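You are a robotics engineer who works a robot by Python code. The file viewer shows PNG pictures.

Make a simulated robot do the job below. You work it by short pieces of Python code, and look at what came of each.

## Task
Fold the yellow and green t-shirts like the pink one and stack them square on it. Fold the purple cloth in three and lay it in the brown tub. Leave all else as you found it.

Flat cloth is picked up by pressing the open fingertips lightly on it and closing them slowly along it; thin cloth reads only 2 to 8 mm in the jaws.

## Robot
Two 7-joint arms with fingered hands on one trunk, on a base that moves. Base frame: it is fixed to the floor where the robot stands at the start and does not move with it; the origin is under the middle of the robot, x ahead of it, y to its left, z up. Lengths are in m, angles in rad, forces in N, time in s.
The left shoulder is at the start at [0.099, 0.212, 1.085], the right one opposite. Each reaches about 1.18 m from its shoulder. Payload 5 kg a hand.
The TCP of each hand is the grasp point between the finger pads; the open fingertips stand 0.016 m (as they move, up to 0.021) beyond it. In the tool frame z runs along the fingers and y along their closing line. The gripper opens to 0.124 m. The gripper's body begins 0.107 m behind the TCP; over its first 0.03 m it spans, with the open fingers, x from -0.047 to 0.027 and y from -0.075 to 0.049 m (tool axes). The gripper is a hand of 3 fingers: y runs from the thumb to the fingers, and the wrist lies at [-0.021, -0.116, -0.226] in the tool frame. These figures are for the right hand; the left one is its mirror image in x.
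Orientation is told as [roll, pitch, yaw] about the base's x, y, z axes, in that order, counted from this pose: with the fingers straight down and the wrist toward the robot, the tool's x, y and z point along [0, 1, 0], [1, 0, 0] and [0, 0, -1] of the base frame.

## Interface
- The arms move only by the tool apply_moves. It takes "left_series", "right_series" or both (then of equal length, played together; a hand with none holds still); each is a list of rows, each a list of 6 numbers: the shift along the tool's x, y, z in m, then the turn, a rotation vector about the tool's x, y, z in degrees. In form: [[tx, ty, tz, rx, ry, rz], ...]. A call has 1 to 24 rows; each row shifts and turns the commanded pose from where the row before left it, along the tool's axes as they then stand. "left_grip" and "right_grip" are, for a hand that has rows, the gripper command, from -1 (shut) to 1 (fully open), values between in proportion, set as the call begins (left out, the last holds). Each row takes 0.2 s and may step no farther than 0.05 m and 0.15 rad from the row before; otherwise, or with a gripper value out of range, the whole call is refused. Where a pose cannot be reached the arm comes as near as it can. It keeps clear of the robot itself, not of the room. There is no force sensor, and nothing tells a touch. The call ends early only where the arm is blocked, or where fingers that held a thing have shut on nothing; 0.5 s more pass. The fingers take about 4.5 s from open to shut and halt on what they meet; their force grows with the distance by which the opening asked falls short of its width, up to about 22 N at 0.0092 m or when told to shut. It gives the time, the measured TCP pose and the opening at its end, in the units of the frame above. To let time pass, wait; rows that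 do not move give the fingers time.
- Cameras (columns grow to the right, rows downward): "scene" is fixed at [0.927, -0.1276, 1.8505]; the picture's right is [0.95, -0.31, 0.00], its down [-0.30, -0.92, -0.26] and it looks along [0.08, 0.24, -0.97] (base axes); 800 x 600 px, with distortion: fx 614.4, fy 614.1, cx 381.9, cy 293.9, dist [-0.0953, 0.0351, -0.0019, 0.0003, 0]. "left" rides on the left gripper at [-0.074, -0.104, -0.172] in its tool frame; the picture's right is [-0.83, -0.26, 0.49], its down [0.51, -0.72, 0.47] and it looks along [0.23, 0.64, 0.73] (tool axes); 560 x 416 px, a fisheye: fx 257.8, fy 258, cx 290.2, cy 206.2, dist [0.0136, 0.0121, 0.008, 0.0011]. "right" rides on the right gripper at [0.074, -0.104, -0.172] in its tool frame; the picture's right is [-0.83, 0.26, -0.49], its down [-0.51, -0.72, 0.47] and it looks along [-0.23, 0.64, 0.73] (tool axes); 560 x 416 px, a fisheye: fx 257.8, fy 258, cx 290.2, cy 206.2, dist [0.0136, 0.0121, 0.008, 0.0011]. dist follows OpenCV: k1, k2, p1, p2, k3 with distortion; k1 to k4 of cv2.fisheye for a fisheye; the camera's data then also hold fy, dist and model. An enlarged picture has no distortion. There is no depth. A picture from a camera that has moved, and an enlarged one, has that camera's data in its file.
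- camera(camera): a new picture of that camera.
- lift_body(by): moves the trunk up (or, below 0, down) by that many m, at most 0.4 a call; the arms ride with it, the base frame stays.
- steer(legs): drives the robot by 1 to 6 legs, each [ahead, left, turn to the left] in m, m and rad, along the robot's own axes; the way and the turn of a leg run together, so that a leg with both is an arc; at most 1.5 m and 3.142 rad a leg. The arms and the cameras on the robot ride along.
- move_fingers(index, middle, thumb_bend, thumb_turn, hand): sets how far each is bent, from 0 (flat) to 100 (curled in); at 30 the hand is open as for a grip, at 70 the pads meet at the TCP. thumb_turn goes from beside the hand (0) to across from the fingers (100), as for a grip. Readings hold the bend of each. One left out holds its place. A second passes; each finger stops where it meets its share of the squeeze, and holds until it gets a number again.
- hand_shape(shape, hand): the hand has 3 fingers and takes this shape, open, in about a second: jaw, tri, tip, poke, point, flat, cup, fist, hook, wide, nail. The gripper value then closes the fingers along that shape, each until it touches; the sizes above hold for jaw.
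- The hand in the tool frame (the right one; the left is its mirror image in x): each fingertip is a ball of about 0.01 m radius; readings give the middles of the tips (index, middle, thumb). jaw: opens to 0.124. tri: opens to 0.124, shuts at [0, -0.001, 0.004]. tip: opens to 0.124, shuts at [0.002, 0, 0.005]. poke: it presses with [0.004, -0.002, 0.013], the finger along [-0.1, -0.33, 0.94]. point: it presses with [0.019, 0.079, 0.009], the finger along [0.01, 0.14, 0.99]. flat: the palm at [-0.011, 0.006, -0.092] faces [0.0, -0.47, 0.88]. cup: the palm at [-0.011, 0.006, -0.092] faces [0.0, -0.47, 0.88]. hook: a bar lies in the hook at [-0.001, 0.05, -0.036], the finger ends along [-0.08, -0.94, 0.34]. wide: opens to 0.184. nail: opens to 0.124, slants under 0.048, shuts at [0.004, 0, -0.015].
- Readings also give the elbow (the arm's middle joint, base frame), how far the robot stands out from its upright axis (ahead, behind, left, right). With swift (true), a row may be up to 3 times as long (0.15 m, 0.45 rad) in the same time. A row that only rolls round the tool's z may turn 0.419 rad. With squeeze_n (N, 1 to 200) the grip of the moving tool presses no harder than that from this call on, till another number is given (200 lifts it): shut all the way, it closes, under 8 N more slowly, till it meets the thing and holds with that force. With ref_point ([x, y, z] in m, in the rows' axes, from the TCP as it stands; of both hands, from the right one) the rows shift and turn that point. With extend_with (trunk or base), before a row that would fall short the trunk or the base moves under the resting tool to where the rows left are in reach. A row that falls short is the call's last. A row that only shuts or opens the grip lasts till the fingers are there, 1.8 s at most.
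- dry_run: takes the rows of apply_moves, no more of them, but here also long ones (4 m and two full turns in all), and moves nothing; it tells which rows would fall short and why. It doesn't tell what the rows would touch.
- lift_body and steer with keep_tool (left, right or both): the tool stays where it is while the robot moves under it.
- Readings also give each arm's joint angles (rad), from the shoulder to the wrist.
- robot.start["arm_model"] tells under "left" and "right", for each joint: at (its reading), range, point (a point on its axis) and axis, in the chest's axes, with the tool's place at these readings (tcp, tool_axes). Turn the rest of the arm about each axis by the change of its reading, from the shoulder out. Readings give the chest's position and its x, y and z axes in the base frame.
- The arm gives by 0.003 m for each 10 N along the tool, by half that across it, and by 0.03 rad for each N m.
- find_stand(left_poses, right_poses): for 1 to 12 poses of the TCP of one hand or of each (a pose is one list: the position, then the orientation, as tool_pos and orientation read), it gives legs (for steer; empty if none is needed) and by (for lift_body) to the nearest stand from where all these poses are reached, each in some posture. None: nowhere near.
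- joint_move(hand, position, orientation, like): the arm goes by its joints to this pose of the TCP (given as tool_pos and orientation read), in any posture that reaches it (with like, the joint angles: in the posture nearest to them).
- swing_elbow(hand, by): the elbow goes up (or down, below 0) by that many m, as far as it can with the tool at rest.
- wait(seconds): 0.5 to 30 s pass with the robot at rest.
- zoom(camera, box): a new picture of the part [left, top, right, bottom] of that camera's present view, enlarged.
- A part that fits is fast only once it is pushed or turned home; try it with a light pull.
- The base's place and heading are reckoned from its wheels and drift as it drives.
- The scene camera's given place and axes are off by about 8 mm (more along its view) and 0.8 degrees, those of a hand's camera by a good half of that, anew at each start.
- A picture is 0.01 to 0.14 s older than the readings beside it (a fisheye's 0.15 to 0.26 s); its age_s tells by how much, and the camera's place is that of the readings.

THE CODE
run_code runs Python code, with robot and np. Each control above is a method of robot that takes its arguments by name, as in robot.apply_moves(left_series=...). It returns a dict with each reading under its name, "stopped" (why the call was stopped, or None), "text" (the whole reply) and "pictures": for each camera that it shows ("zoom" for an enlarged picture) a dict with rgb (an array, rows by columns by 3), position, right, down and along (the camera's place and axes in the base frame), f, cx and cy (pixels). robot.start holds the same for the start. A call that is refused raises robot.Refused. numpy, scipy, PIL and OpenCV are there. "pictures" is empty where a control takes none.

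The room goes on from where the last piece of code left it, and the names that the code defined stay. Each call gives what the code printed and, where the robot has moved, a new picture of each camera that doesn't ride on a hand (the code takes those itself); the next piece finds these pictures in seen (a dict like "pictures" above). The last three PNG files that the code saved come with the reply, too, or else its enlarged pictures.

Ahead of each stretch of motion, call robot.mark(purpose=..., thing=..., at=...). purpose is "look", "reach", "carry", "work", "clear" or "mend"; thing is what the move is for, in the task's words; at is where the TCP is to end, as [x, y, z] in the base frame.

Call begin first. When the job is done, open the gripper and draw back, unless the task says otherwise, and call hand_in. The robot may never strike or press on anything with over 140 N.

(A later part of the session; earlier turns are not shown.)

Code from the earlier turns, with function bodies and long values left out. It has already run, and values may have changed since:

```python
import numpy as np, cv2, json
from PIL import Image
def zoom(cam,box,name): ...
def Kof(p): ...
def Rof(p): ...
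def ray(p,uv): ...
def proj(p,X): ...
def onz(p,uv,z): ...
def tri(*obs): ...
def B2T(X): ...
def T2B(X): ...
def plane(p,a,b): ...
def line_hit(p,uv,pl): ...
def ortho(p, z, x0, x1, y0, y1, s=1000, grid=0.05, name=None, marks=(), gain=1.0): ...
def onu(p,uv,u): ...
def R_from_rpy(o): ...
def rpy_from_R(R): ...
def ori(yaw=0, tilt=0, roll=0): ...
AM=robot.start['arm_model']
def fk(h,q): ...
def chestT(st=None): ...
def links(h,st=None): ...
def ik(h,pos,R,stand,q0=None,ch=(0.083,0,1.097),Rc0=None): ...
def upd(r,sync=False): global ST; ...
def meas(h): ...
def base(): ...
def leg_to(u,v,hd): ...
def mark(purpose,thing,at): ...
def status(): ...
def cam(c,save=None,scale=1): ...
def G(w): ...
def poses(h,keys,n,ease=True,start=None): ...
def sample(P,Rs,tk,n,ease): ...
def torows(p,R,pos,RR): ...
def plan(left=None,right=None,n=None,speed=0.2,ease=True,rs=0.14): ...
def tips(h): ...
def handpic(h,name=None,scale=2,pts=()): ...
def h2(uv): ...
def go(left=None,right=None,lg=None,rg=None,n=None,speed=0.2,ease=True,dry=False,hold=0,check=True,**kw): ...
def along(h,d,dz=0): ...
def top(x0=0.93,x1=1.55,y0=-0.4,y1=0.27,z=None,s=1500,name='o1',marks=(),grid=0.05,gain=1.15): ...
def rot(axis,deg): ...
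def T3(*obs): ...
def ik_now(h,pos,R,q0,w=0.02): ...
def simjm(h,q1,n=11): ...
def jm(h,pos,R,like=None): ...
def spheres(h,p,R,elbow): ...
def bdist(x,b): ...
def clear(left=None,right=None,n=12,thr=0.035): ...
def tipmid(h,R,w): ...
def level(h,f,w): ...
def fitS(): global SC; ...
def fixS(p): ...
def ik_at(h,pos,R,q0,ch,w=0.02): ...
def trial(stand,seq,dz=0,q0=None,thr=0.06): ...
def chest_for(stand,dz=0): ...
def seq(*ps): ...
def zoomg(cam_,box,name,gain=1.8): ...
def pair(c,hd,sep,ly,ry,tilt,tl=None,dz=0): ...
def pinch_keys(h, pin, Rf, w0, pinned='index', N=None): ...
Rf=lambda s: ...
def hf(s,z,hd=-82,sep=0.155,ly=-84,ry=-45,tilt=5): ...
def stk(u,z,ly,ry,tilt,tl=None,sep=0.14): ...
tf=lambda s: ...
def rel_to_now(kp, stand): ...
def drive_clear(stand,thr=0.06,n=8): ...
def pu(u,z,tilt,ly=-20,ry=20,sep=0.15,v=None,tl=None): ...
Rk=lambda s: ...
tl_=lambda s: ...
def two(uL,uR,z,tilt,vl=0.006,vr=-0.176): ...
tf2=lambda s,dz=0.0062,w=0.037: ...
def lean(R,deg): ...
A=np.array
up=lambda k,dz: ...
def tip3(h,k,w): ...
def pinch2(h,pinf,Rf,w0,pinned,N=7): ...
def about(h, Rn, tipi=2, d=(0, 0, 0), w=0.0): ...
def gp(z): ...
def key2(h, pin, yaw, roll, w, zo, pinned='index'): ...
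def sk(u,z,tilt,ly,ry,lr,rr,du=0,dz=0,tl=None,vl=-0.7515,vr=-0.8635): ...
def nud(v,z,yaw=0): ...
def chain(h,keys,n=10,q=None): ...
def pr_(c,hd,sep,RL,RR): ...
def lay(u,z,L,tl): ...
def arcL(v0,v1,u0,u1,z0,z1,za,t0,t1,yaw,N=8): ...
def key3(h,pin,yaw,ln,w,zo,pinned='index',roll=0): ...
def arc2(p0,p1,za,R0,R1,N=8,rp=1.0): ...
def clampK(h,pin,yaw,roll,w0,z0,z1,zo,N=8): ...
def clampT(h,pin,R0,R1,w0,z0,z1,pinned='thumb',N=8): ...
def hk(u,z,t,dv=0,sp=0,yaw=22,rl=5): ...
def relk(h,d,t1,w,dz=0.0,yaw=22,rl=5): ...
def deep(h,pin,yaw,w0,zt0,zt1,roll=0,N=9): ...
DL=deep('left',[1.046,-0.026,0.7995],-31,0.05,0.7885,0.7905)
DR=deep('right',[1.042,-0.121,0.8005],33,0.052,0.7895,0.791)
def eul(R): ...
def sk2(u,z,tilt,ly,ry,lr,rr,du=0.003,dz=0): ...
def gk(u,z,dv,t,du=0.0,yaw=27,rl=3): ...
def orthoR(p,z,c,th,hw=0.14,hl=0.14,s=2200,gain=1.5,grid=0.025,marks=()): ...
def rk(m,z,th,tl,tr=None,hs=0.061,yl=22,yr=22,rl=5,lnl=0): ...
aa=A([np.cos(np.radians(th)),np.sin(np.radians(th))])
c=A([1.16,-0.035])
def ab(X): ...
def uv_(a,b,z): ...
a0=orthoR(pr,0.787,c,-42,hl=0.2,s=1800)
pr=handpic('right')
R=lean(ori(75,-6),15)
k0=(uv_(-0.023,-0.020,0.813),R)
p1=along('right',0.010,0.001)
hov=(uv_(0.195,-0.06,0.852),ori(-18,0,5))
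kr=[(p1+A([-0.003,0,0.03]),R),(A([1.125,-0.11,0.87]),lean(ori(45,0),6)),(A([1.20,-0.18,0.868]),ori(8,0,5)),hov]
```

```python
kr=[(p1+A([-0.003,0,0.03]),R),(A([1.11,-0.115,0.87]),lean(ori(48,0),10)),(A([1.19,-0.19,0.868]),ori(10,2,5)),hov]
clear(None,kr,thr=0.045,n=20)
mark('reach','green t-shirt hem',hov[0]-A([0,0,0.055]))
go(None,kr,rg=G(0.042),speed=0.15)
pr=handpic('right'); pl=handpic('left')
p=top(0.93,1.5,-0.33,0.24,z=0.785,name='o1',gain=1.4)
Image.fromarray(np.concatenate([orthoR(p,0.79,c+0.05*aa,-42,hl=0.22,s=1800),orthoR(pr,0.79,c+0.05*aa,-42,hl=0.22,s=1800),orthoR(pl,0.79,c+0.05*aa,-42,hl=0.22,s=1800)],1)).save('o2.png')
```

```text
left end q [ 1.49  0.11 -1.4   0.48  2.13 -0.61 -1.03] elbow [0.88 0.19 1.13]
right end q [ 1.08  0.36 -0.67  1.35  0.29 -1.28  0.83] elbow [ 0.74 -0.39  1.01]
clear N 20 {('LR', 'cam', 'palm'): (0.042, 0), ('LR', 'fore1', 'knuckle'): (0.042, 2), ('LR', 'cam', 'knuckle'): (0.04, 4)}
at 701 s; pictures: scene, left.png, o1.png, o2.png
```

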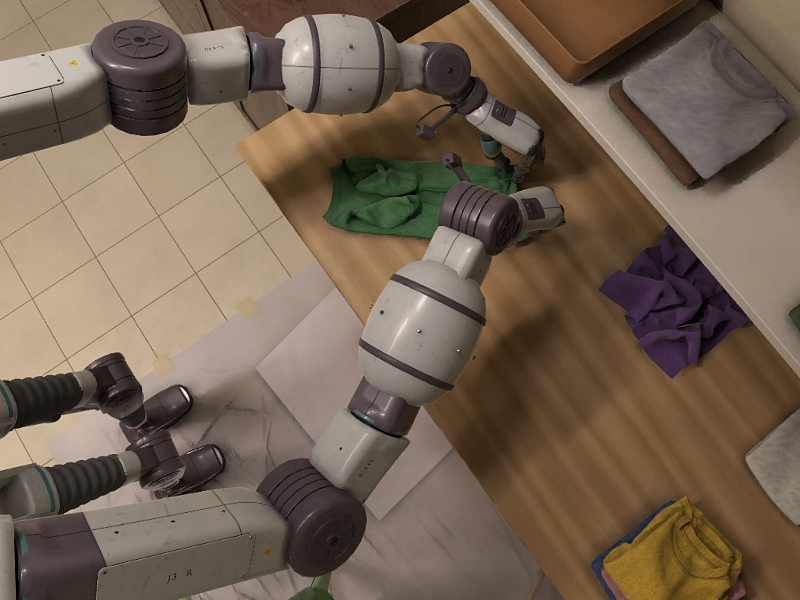

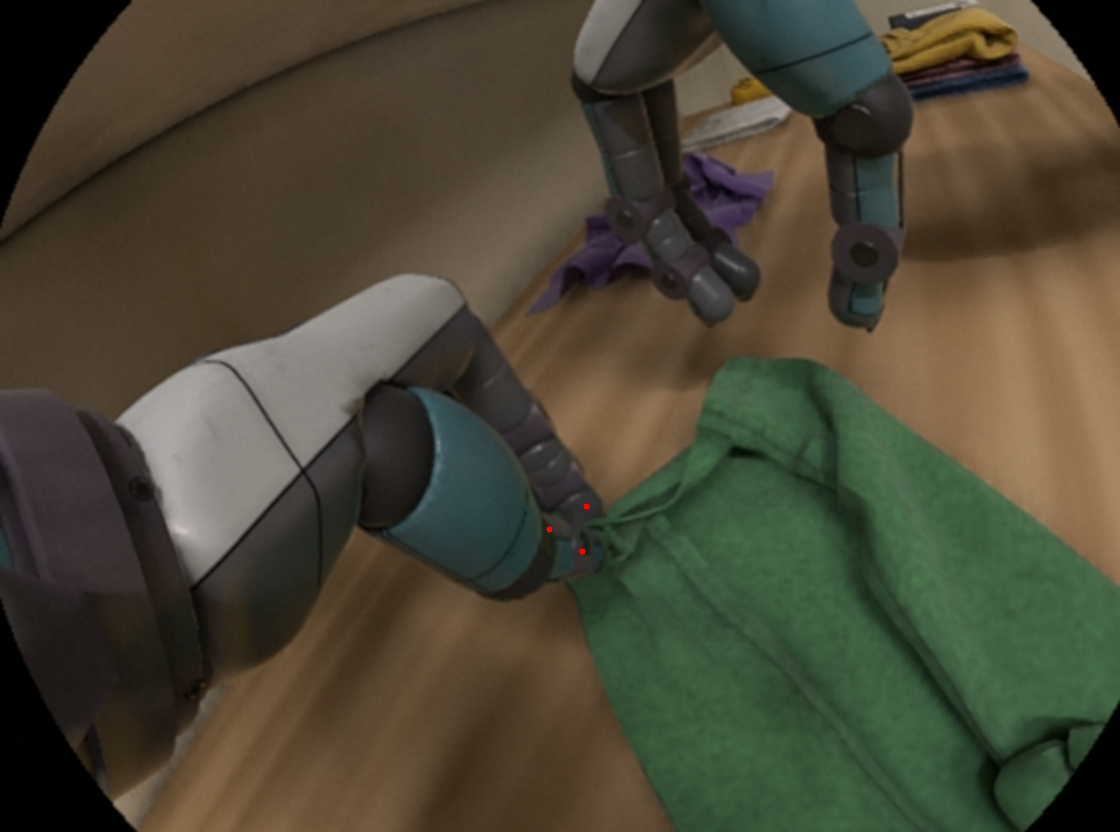

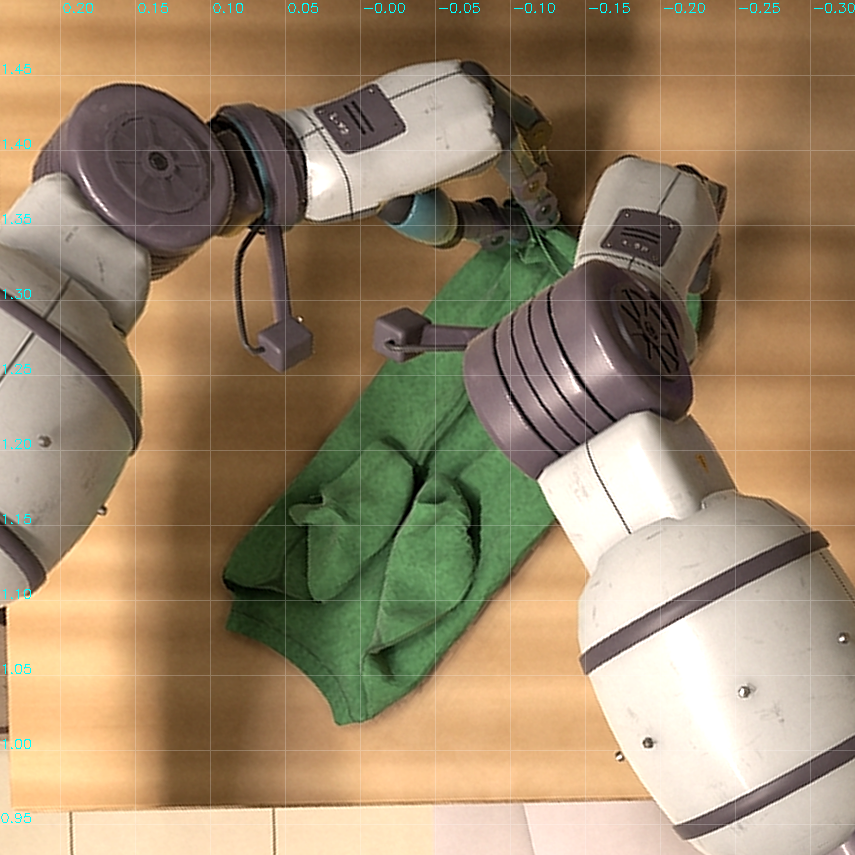

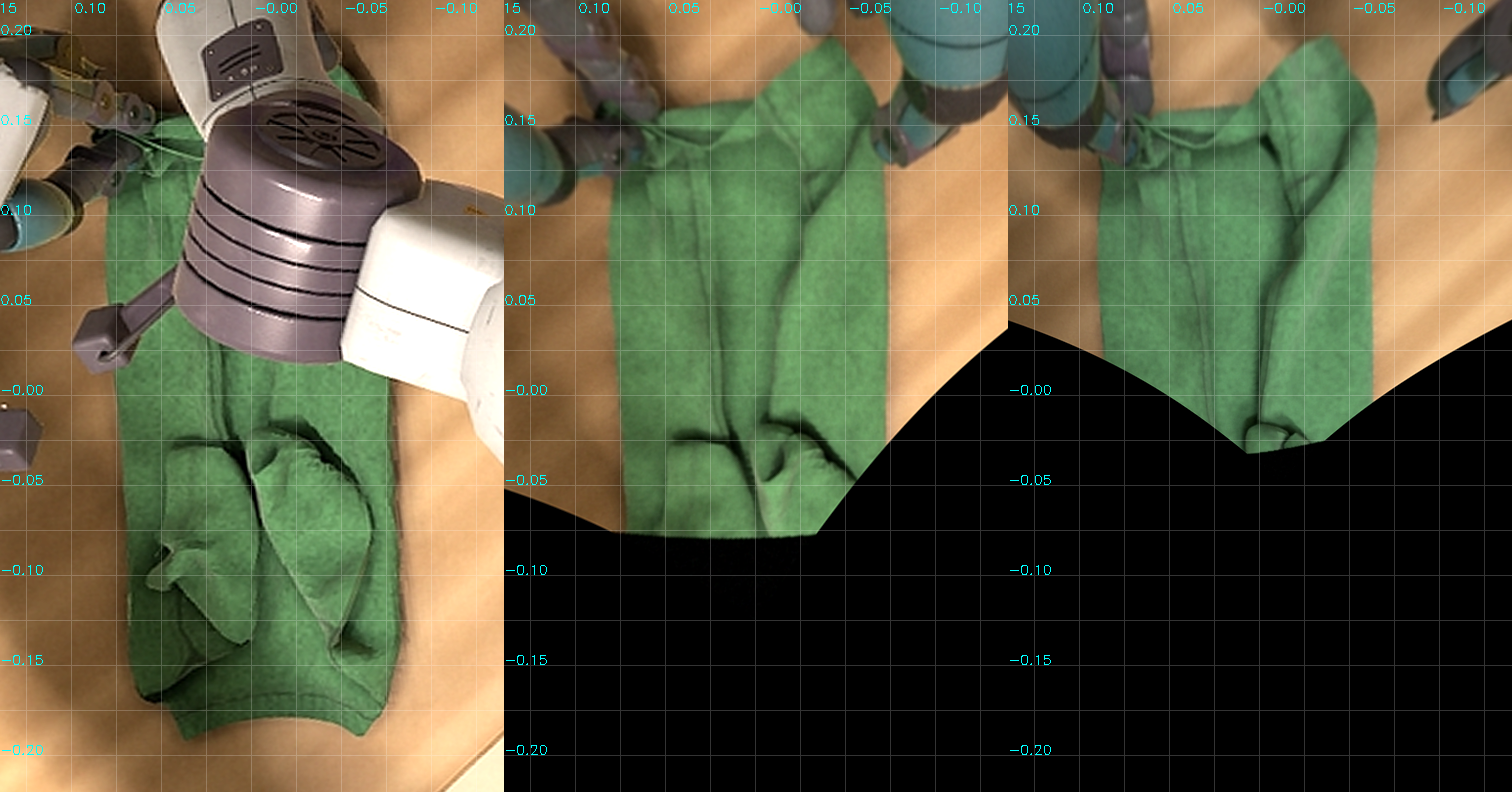

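```python
W0=0.046; pin=uv_(0.203,-0.053,0)
KR=clampT('right',pin[:2],ori(-15,-3,5),ori(-15,-2,5),W0,0.7935,0.7915)
print([ab(t).tolist() for t in tip3('right',KR[0],W0)],[ab(t).tolist() for t in tip3('right',KR[-1],0)])
clear(None,[up(KR[0],0.02),KR[0],KR[-1]],thr=0.05)
go(None,[up(KR[0],0.02),KR[0]],rg=G(W0),speed=0.08)
print(tips('right').round(4))
go(None,KR[1:],rg=-1,n=8,ease=False,hold=3)
status(); print(tips('right').round(4))
pr=handpic('right'); pl=handpic('left')
```

```text
[[0.2576, -0.015, 0.7896], [0.2687, -0.0372, 0.7873], [0.203, -0.053, 0.7935]] [[0.2166, -0.0359, 0.7904], [0.2279, -0.058, 0.788], [0.203, -0.053, 0.7915]]
left end q [ 1.48  0.11 -1.4   0.47  2.14 -0.61 -1.03] elbow [0.88 0.19 1.13]
right end q [ 1.1   0.32 -0.69  1.16  0.34 -1.14  0.75] elbow [ 0.75 -0.38  1.01]
clear N 12 {}
[[ 1.3418 -0.2192  0.7911]
 [ 1.3343 -0.2411  0.7891]
 [ 1.2756 -0.2109  0.794 ]]
t 704.9 base [ 0.384 -0.017 -2.865] chest [ 0.4094 -0.0168  1.3261]
left tcp [ 1.3495 -0.1119  0.8088] err [-0.0013 -0.0013 -0.0002] rot err [-0.     0.006 -0.002] w 0.0 elbow [0.88 0.19 1.13] q [ 1.48  0.11 -1.4   0.47  2.13 -0.61 -1.03] bend [68.0, 71.0, 70.0, 100.0]
right tcp [ 1.2856 -0.2127  0.7974] err [0.0005 0.0004 0.0027] rot err [-0.001  0.002  0.003] w 0.0 elbow [ 0.75 -0.37  1.01] q [ 1.1   0.32 -0.69  1.16  0.34 -1.14  0.74] bend [68.0, 71.0, 70.0, 100.0]
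[[ 1.2919 -0.204   0.7933]
 [ 1.2869 -0.2281  0.7908]
 [ 1.2733 -0.2079  0.7942]]
at 706 s; pictures: scene, right.png, left.png
```

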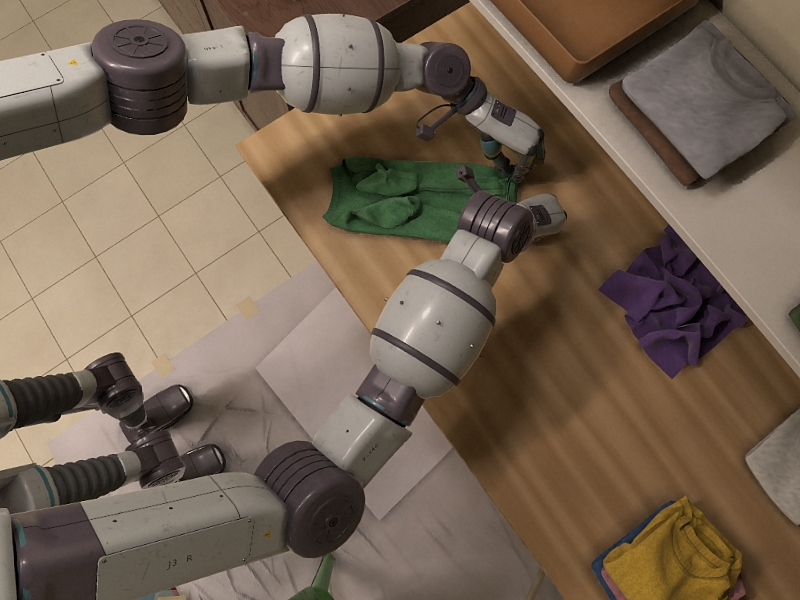

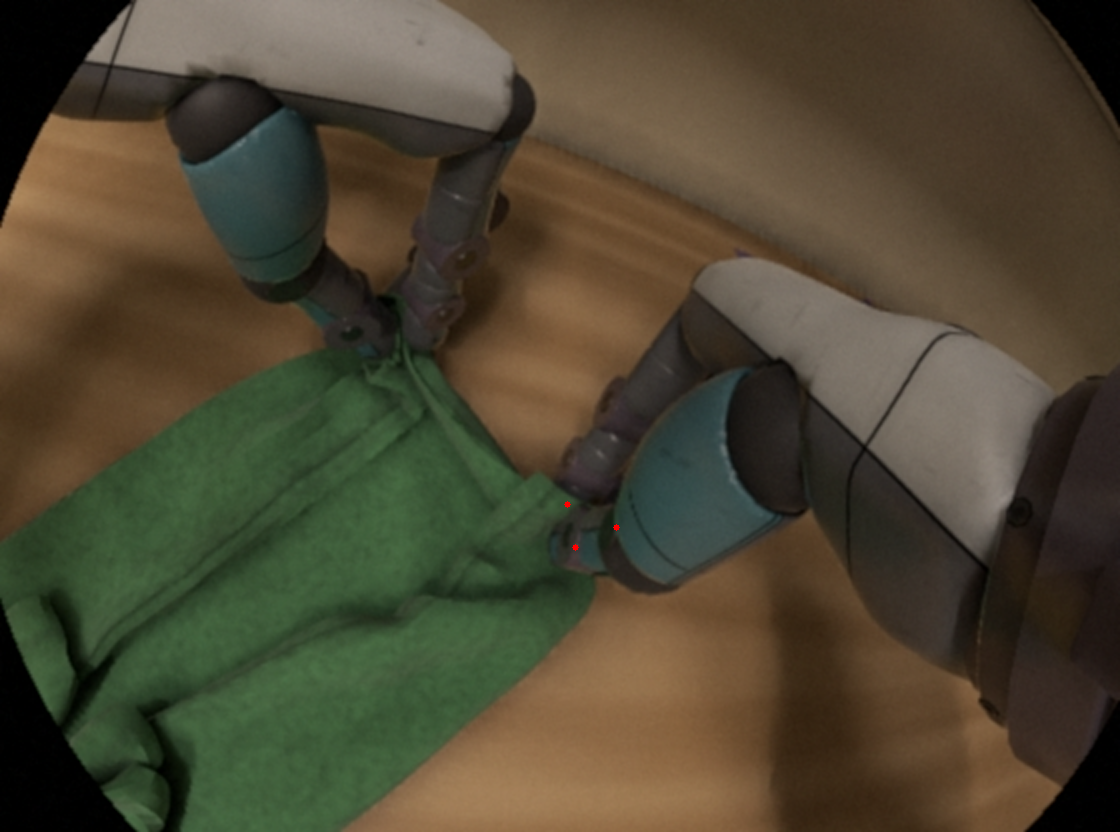

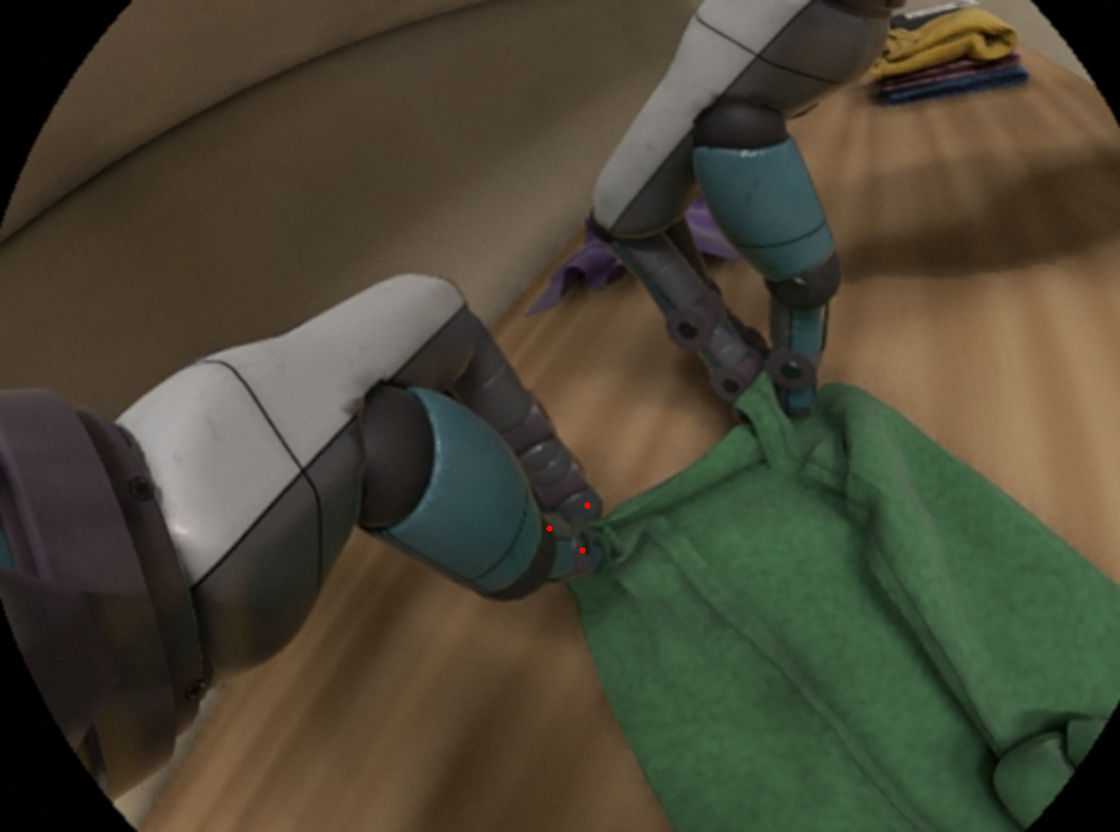

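```python
def fk(a,z,s,tl,tr,yl,yr,da=None):
    da=(-0.012+0.019*s) if da is None else da
    return (uv_(a+da,0.070-0.010*s,z),ori(yl,tl,-5)),(uv_(a,-0.048-0.008*s,z),ori(yr,tr,5))
P=[fk(0.198,0.828,0.05,14,0,-53,-15),fk(0.157,0.878,0.2,12,3,-55,-14),fk(0.10,0.915,0.4,10,6,-59,-13),fk(0.05,0.925,0.55,10,8,-62,-12),fk(-0.022,0.895,0.8,12,11,-66,-11),fk(-0.072,0.835,1,15,14,-68,-10)]
kl,kr=[p[0] for p in P],[p[1] for p in P]
for i in (1,3,4,5): clear(kl[:i+1],kr[:i+1],thr=0.04,n=20)
print(go(kl,kr,dry=True,n=22))
DL=deep('left',uv_(-0.072,0.046,0.7995),-70,0.058,0.7885,0.7905); DR=deep('right',uv_(-0.074,-0.048,0.8005),-10,0.058,0.7895,0.791)
for h,D in(('left',DL),('right',DR)): print([ab(t).tolist() for t in tip3(h,D[0][0],0.058)],tip3(h,D[0][0],0.058)[2],D[0][1],D[-1][1])
clear(kl+[DL[0][0],DL[-1][0]],kr+[DR[0][0],DR[-1][0]],thr=0.04,n=24); print(go(kl+[DL[0][0],DL[-1][0]],kr+[DR[0][0],DR[-1][0]],dry=True,n=24))
print([j['range'] for j in robot.start['arm_model']['left']['joints']] if 'joints' in robot.start['arm_model']['left'] else robot.start['arm_model']['left'].keys())
```

```text
Traceback (most recent call last):
  File "code310", line 6, in <module>
    for i in (1,3,4,5): clear(kl[:i+1],kr[:i+1],thr=0.04,n=20)
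                        ~~~~~^^^^^^^^^^^^^^^^^^^^^^^^^^^^^^^^^
  File "code48", line 18, in clear
    if h in out or i==0: q,e,P=ik_now(h,p,R,q)
                               ~~~~~~^^^^^^^^^
  File "code41", line 6, in ik_now
    s=least_squares(f,np.clip(q0,rg[:,0]+.03,rg[:,1]-.03),bounds=(rg[:,0]+.02,rg[:,1]-.02))
  File "code41", line 5, in f
    p,Rt,P=fk(h,q); return np.r_[(c+Rc@p-pos)*10,Rot.from_matrix((Rc@Rt)@R.T).as_rotvec()*2,(q-q0)*w]
           ~~^^^^^
TypeError: fk() missing 5 required positional arguments: 's', 'tl', 'tr', 'yl', and 'yr'
at 706 s; pictures: none, as the robot has not moved
```

```python
import linecache,ast
foldk=fk
for i in range(1,310):
    src=''.join(linecache.getlines('code%d'%i))
    if 'def fk(' in src:
        for n in ast.parse(src).body:
            if isinstance(n,ast.FunctionDef) and n.name=='fk':
                s_=ast.get_source_segment(src,n); print(i,s_); last=s_
```

```text
10 def fk(h,q):
    m=AM[h]; R=np.eye(3); t=np.zeros(3); P=[]
    for i in range(7):
        p=np.array(m['point'][i]); a=np.array(m['axis'][i]); a=a/np.linalg.norm(a)
        P.append(R@p+t)
        Ri=Rot.from_rotvec(a*(q[i]-m['at'][i])).as_matrix()
        t=t+R@(p-Ri@p); R=R@Ri
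    return R@np.array(m['tcp'])+t, R@np.array(m['tool_axes']).T, np.array(P)
at 706 s; pictures: none, as the robot has not moved
```

```python
exec(last)
print(np.round(AM['left']['range'],2).tolist())
for i in (1,3,4,5): clear(kl[:i+1],kr[:i+1],thr=0.04,n=20)
print(go(kl,kr,dry=True,n=22))
DL=deep('left',uv_(-0.072,0.046,0.7995),-70,0.058,0.7885,0.7905); DR=deep('right',uv_(-0.074,-0.048,0.8005),-10,0.058,0.7895,0.791)
for h,D in(('left',DL),('right',DR)): print([ab(t).tolist() for t in tip3(h,D[0][0],0.058)],tip3(h,D[0][0],0.058)[2],D[0][1],D[-1][1])
clear(kl+[DL[0][0],DL[-1][0]],kr+[DR[0][0],DR[-1][0]],thr=0.04,n=24); print(go(kl+[DL[0][0],DL[-1][0]],kr+[DR[0][0],DR[-1][0]],dry=True,n=24))
```

```text
[[-1.15, 2.97], [-0.4, 2.57], [-2.57, 2.57], [0.03, 2.51], [-2.86, 2.86], [-2.01, 2.01], [-3.0, 3.0]]
left end q [ 1.61  0.32 -1.57  0.87  2.02 -0.6  -0.7 ] elbow [0.89 0.29 1.19]
right end q [ 1.05  0.37 -0.69  1.48  0.27 -1.3   0.84] elbow [ 0.73 -0.4   1.  ]
clear N 20 {('left', 'wrist', 'shelf'): (0.022, 15), ('left', 'wrist', 'tub'): (0.037, 18)}
left end q [ 1.68  0.56 -1.62  1.24  1.99 -0.65 -0.64] elbow [0.86 0.4  1.23]
right end q [ 0.98  0.38 -0.74  1.79  0.15 -1.46  0.94] elbow [ 0.71 -0.4   0.98]
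clear N 20 {('left', 'wrist', 'shelf'): (0.022, 7), ('left', 'wrist', 'tub'): (0.037, 8)}
left end q [ 1.59  0.69 -1.58  1.37  2.03 -0.63 -0.77] elbow [0.83 0.45 1.2 ]
right end q [ 0.89  0.37 -0.82  1.89  0.01 -1.47  1.02] elbow [ 0.67 -0.39  0.95]
clear N 20 {('left', 'wrist', 'shelf'): (0.023, 5), ('left', 'wrist', 'tub'): (0.037, 6)}
left end q [ 1.45  0.75 -1.51  1.4   2.1  -0.6  -0.97] elbow [0.79 0.48 1.16]
right end q [ 0.79  0.36 -0.9   1.9  -0.15 -1.38  1.11] elbow [ 0.63 -0.38  0.92]
clear N 20 {('left', 'wrist', 'shelf'): (0.023, 4), ('left', 'wrist', 'tub'): (0.037, 5)}
N 22 ['every row is in reach']
True
[[-0.072, 0.046, 0.7995], [-0.0602, 0.0681, 0.7993], [-0.136, 0.0902, 0.7885]] [1.1193 0.123  0.7885] 8.987638291623037 30.125497254682152
[[-0.074, -0.048, 0.8005], [-0.0607, -0.0692, 0.8003], [-0.1347, -0.0965, 0.7895]] [ 0.9953 -0.0166  0.7895] 8.98763829162303 31.73747579337825
left end q [ 1.13  0.76 -1.19  1.37  2.34 -0.58 -1.47] elbow [0.73 0.49 1.07]
right end q [ 0.72  0.37 -1.05  1.84 -0.61 -1.29  1.31] elbow [ 0.6  -0.38  0.9 ]
clear N 24 {('left', 'wrist', 'shelf'): (0.022, 4), ('left', 'wrist', 'tub'): (0.037, 5), ('left', 'thumbbase', 'table'): (0.037, 23), ('right', 'thumbbase', 'table'): (0.036, 23)}
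N 24 ['every row is in reach']
True
at 707 s; pictures: scene
```

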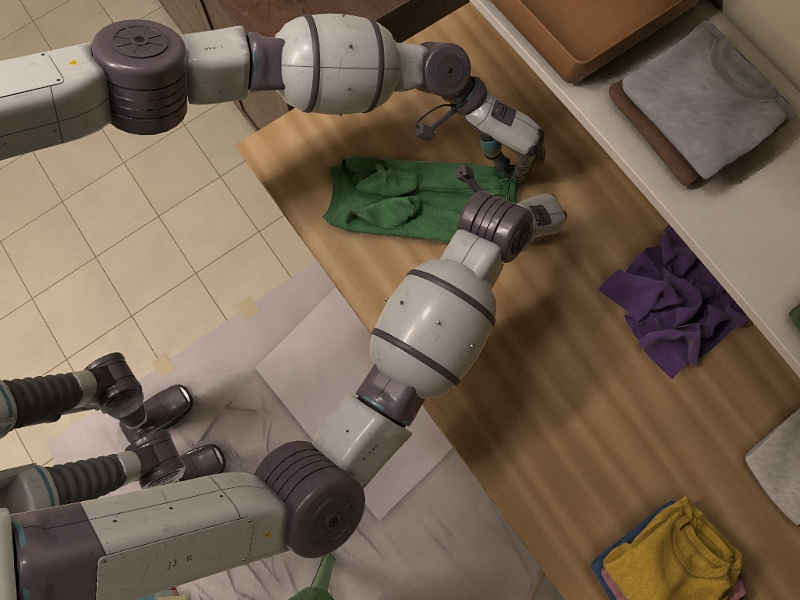

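```python
P=[foldk(0.198,0.828,0.05,17,0,-52,-15),foldk(0.157,0.878,0.2,18,3,-52,-14),foldk(0.10,0.915,0.4,15,6,-57,-13),foldk(0.05,0.925,0.55,13,8,-61,-12),foldk(-0.022,0.895,0.8,13,11,-66,-11),foldk(-0.070,0.833,1,15,14,-68,-10)]
kl,kr=[p[0] for p in P],[p[1] for p in P]
clear(kl,kr,thr=0.04,n=24)
mark('work','green t-shirt',kl[-1][0])
go(kl[:2],kr[:2],speed=0.10)
pr=handpic('right'); pl=handpic('left')
```

```text
left end q [ 1.45  0.75 -1.52  1.39  2.11 -0.6  -0.98] elbow [0.79 0.48 1.16]
right end q [ 0.79  0.36 -0.9   1.89 -0.15 -1.38  1.11] elbow [ 0.63 -0.38  0.92]
clear N 24 {}
at 709 s; pictures: scene, right.png, left.png
```

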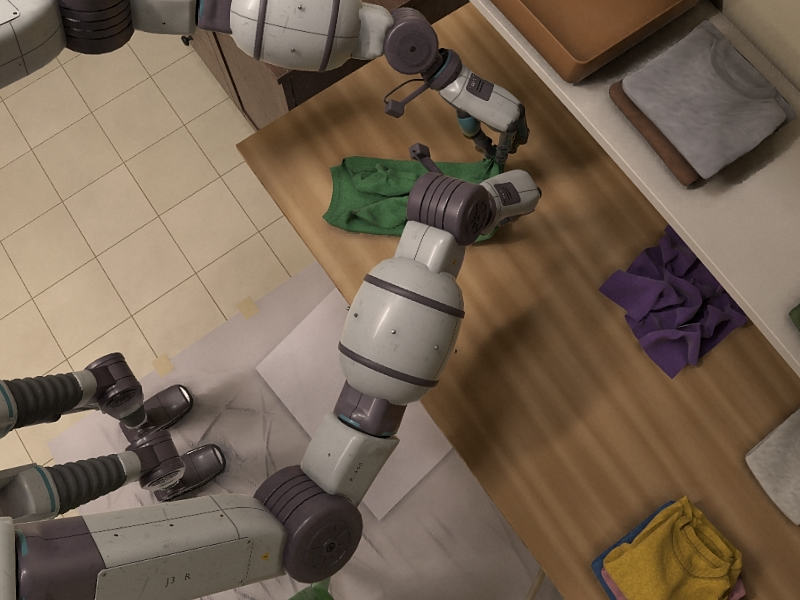

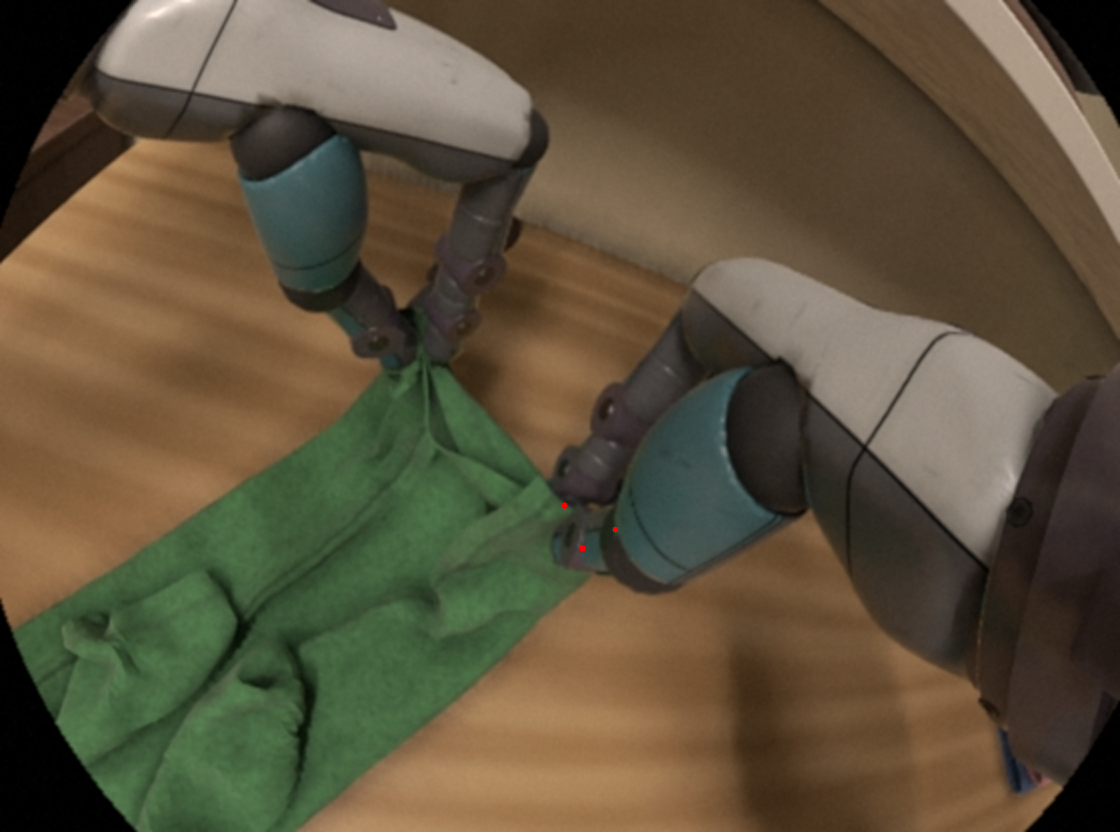

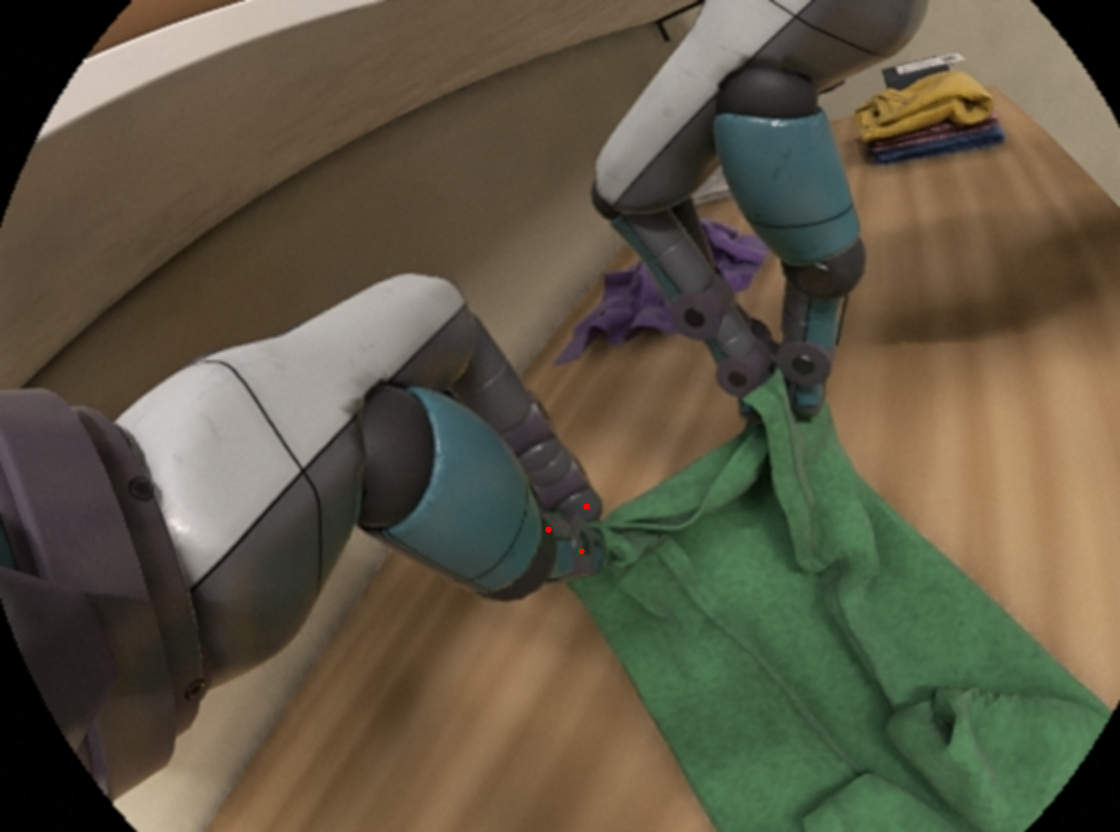

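```python
go(kl[2:],kr[2:],speed=0.10)
status()
pr=handpic('right'); pl=handpic('left')
p=top(0.93,1.35,-0.2,0.2,z=0.80,name='o1',gain=1.4)
c2=c-0.05*aa
Image.fromarray(np.concatenate([orthoR(p,0.80,c2,-42,hl=0.14,s=1800),orthoR(pl,0.783,c2,-42,hl=0.14,s=1800),orthoR(pr,0.783,c2,-42,hl=0.14,s=1800)],1)).save('o1.png')
```

```text
t 713.1 base [ 0.384 -0.017 -2.865] chest [ 0.4101 -0.0172  1.3266]
left tcp [1.1528 0.0519 0.8331] err [-0.0005  0.0002  0.0001] rot err [ 0.    -0.001  0.   ] w 0.0 elbow [0.79 0.48 1.17] q [ 1.47  0.75 -1.56  1.4   2.14 -0.58 -1.  ] bend [68.0, 71.0, 70.0, 100.0]
right tcp [ 1.0703 -0.0294  0.8324] err [-0.0002  0.0003 -0.0006] rot err [-0.002  0.006  0.002] w 0.0 elbow [ 0.64 -0.38  0.92] q [ 0.79  0.36 -0.9   1.89 -0.14 -1.38  1.1 ] bend [70.0, 71.0, 70.0, 100.0]
at 713 s; pictures: scene, right.png, left.png, o1.png
```

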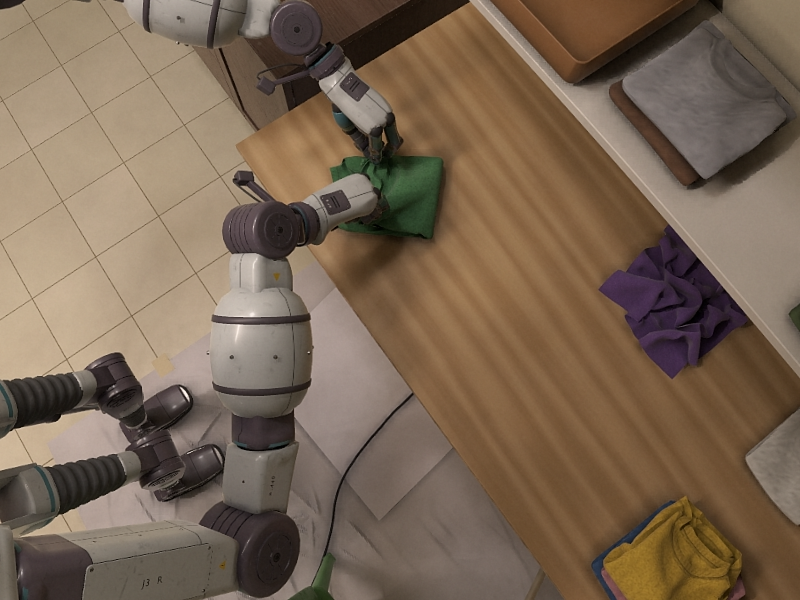

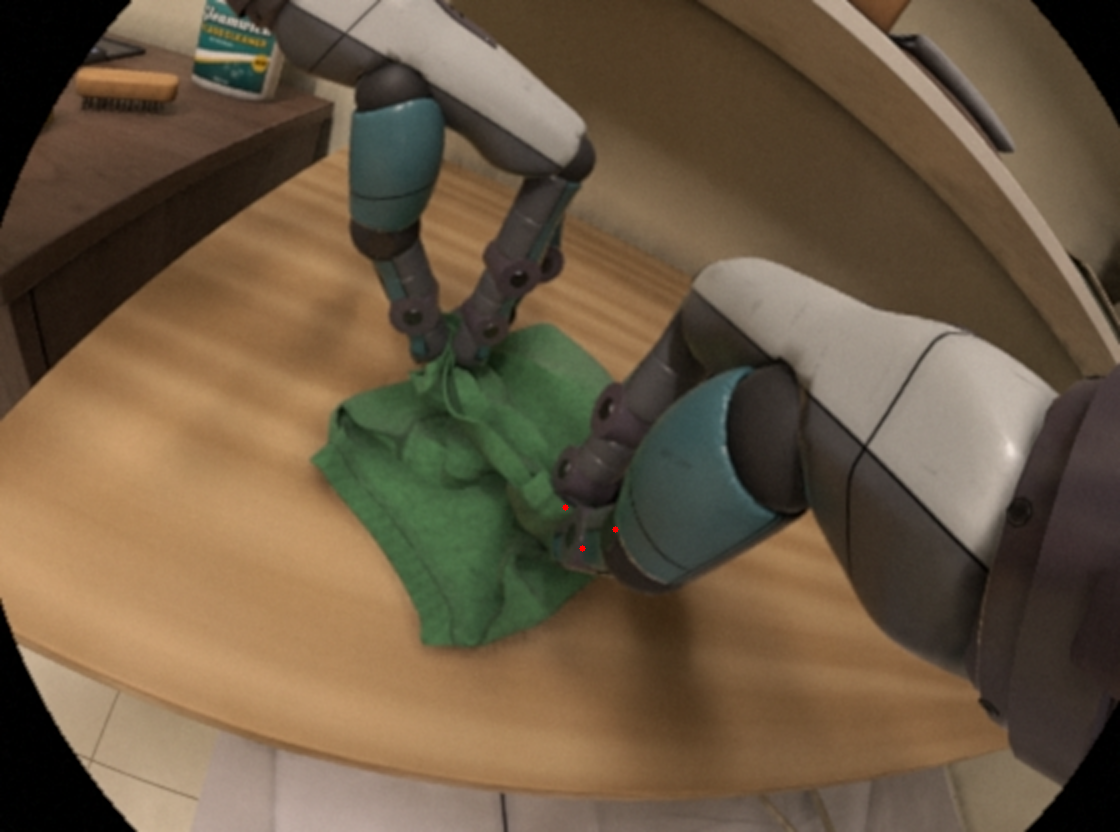

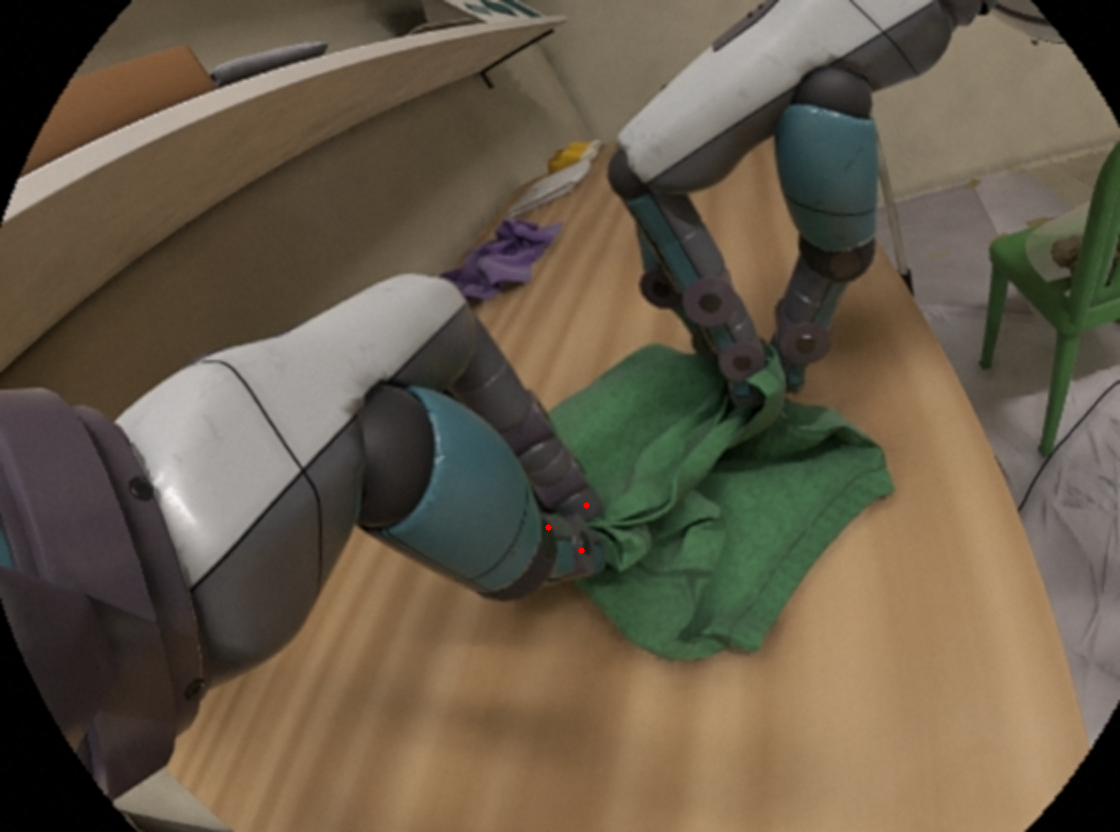

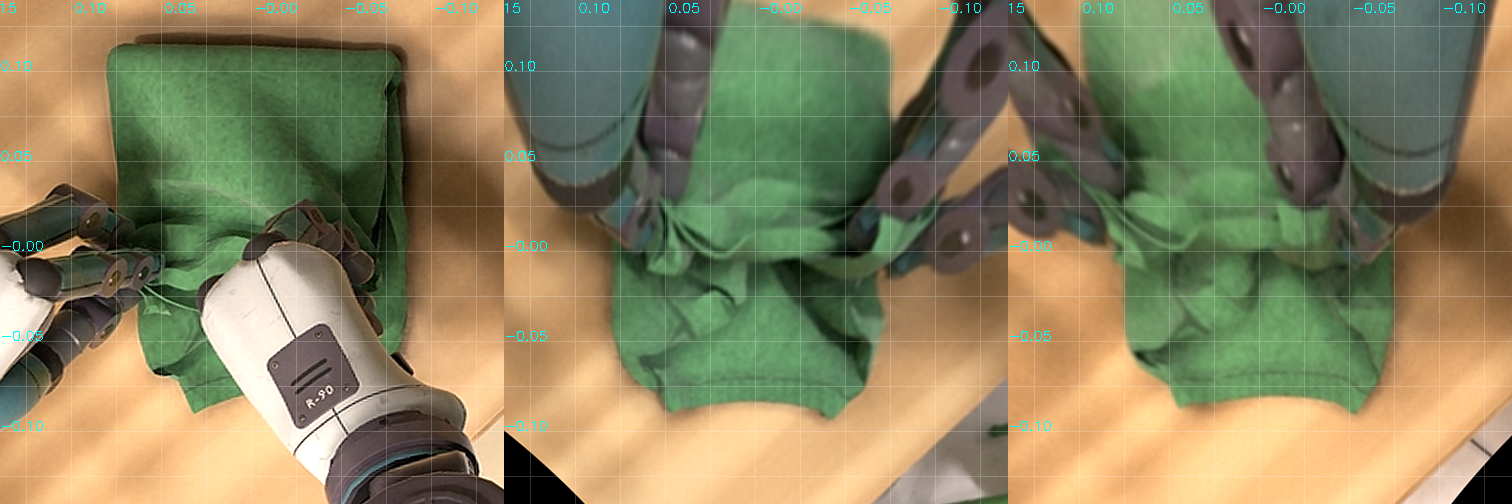

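```python
l=(uv_(-0.083,0.060,0.817),ori(-70,15,-3)); r=(uv_(-0.089,-0.059,0.817),ori(-10,15,3))
clear([l],[r],thr=0.04)
go([l],[r],speed=0.04)
print([ab(t).tolist() for t in tips('left')],[ab(t).tolist() for t in tips('right')])
pr=handpic('right'); pl=handpic('left')
p=top(0.93,1.35,-0.2,0.2,z=0.80,name='o1',gain=1.4)
Image.fromarray(np.concatenate([orthoR(p,0.80,c2,-42,hl=0.14,s=1800),orthoR(pl,0.783,c2,-42,hl=0.14,s=1800),orthoR(pr,0.783,c2,-42,hl=0.14,s=1800)],1)).save('o1.png')
```

```text
left end q [ 1.44  0.78 -1.55  1.42  2.14 -0.57 -1.05] elbow [0.78 0.49 1.16]
right end q [ 0.76  0.34 -0.94  1.89 -0.23 -1.4   1.13] elbow [ 0.63 -0.37  0.91]
clear N 12 {}
[[-0.0785, 0.0522, 0.8127], [-0.0713, 0.0703, 0.8127], [-0.0918, 0.0675, 0.8092]] [[-0.093, -0.0483, 0.8137], [-0.0771, -0.0681, 0.8128], [-0.0975, -0.0658, 0.8101]]
at 715 s; pictures: scene, right.png, left.png, o1.png
```

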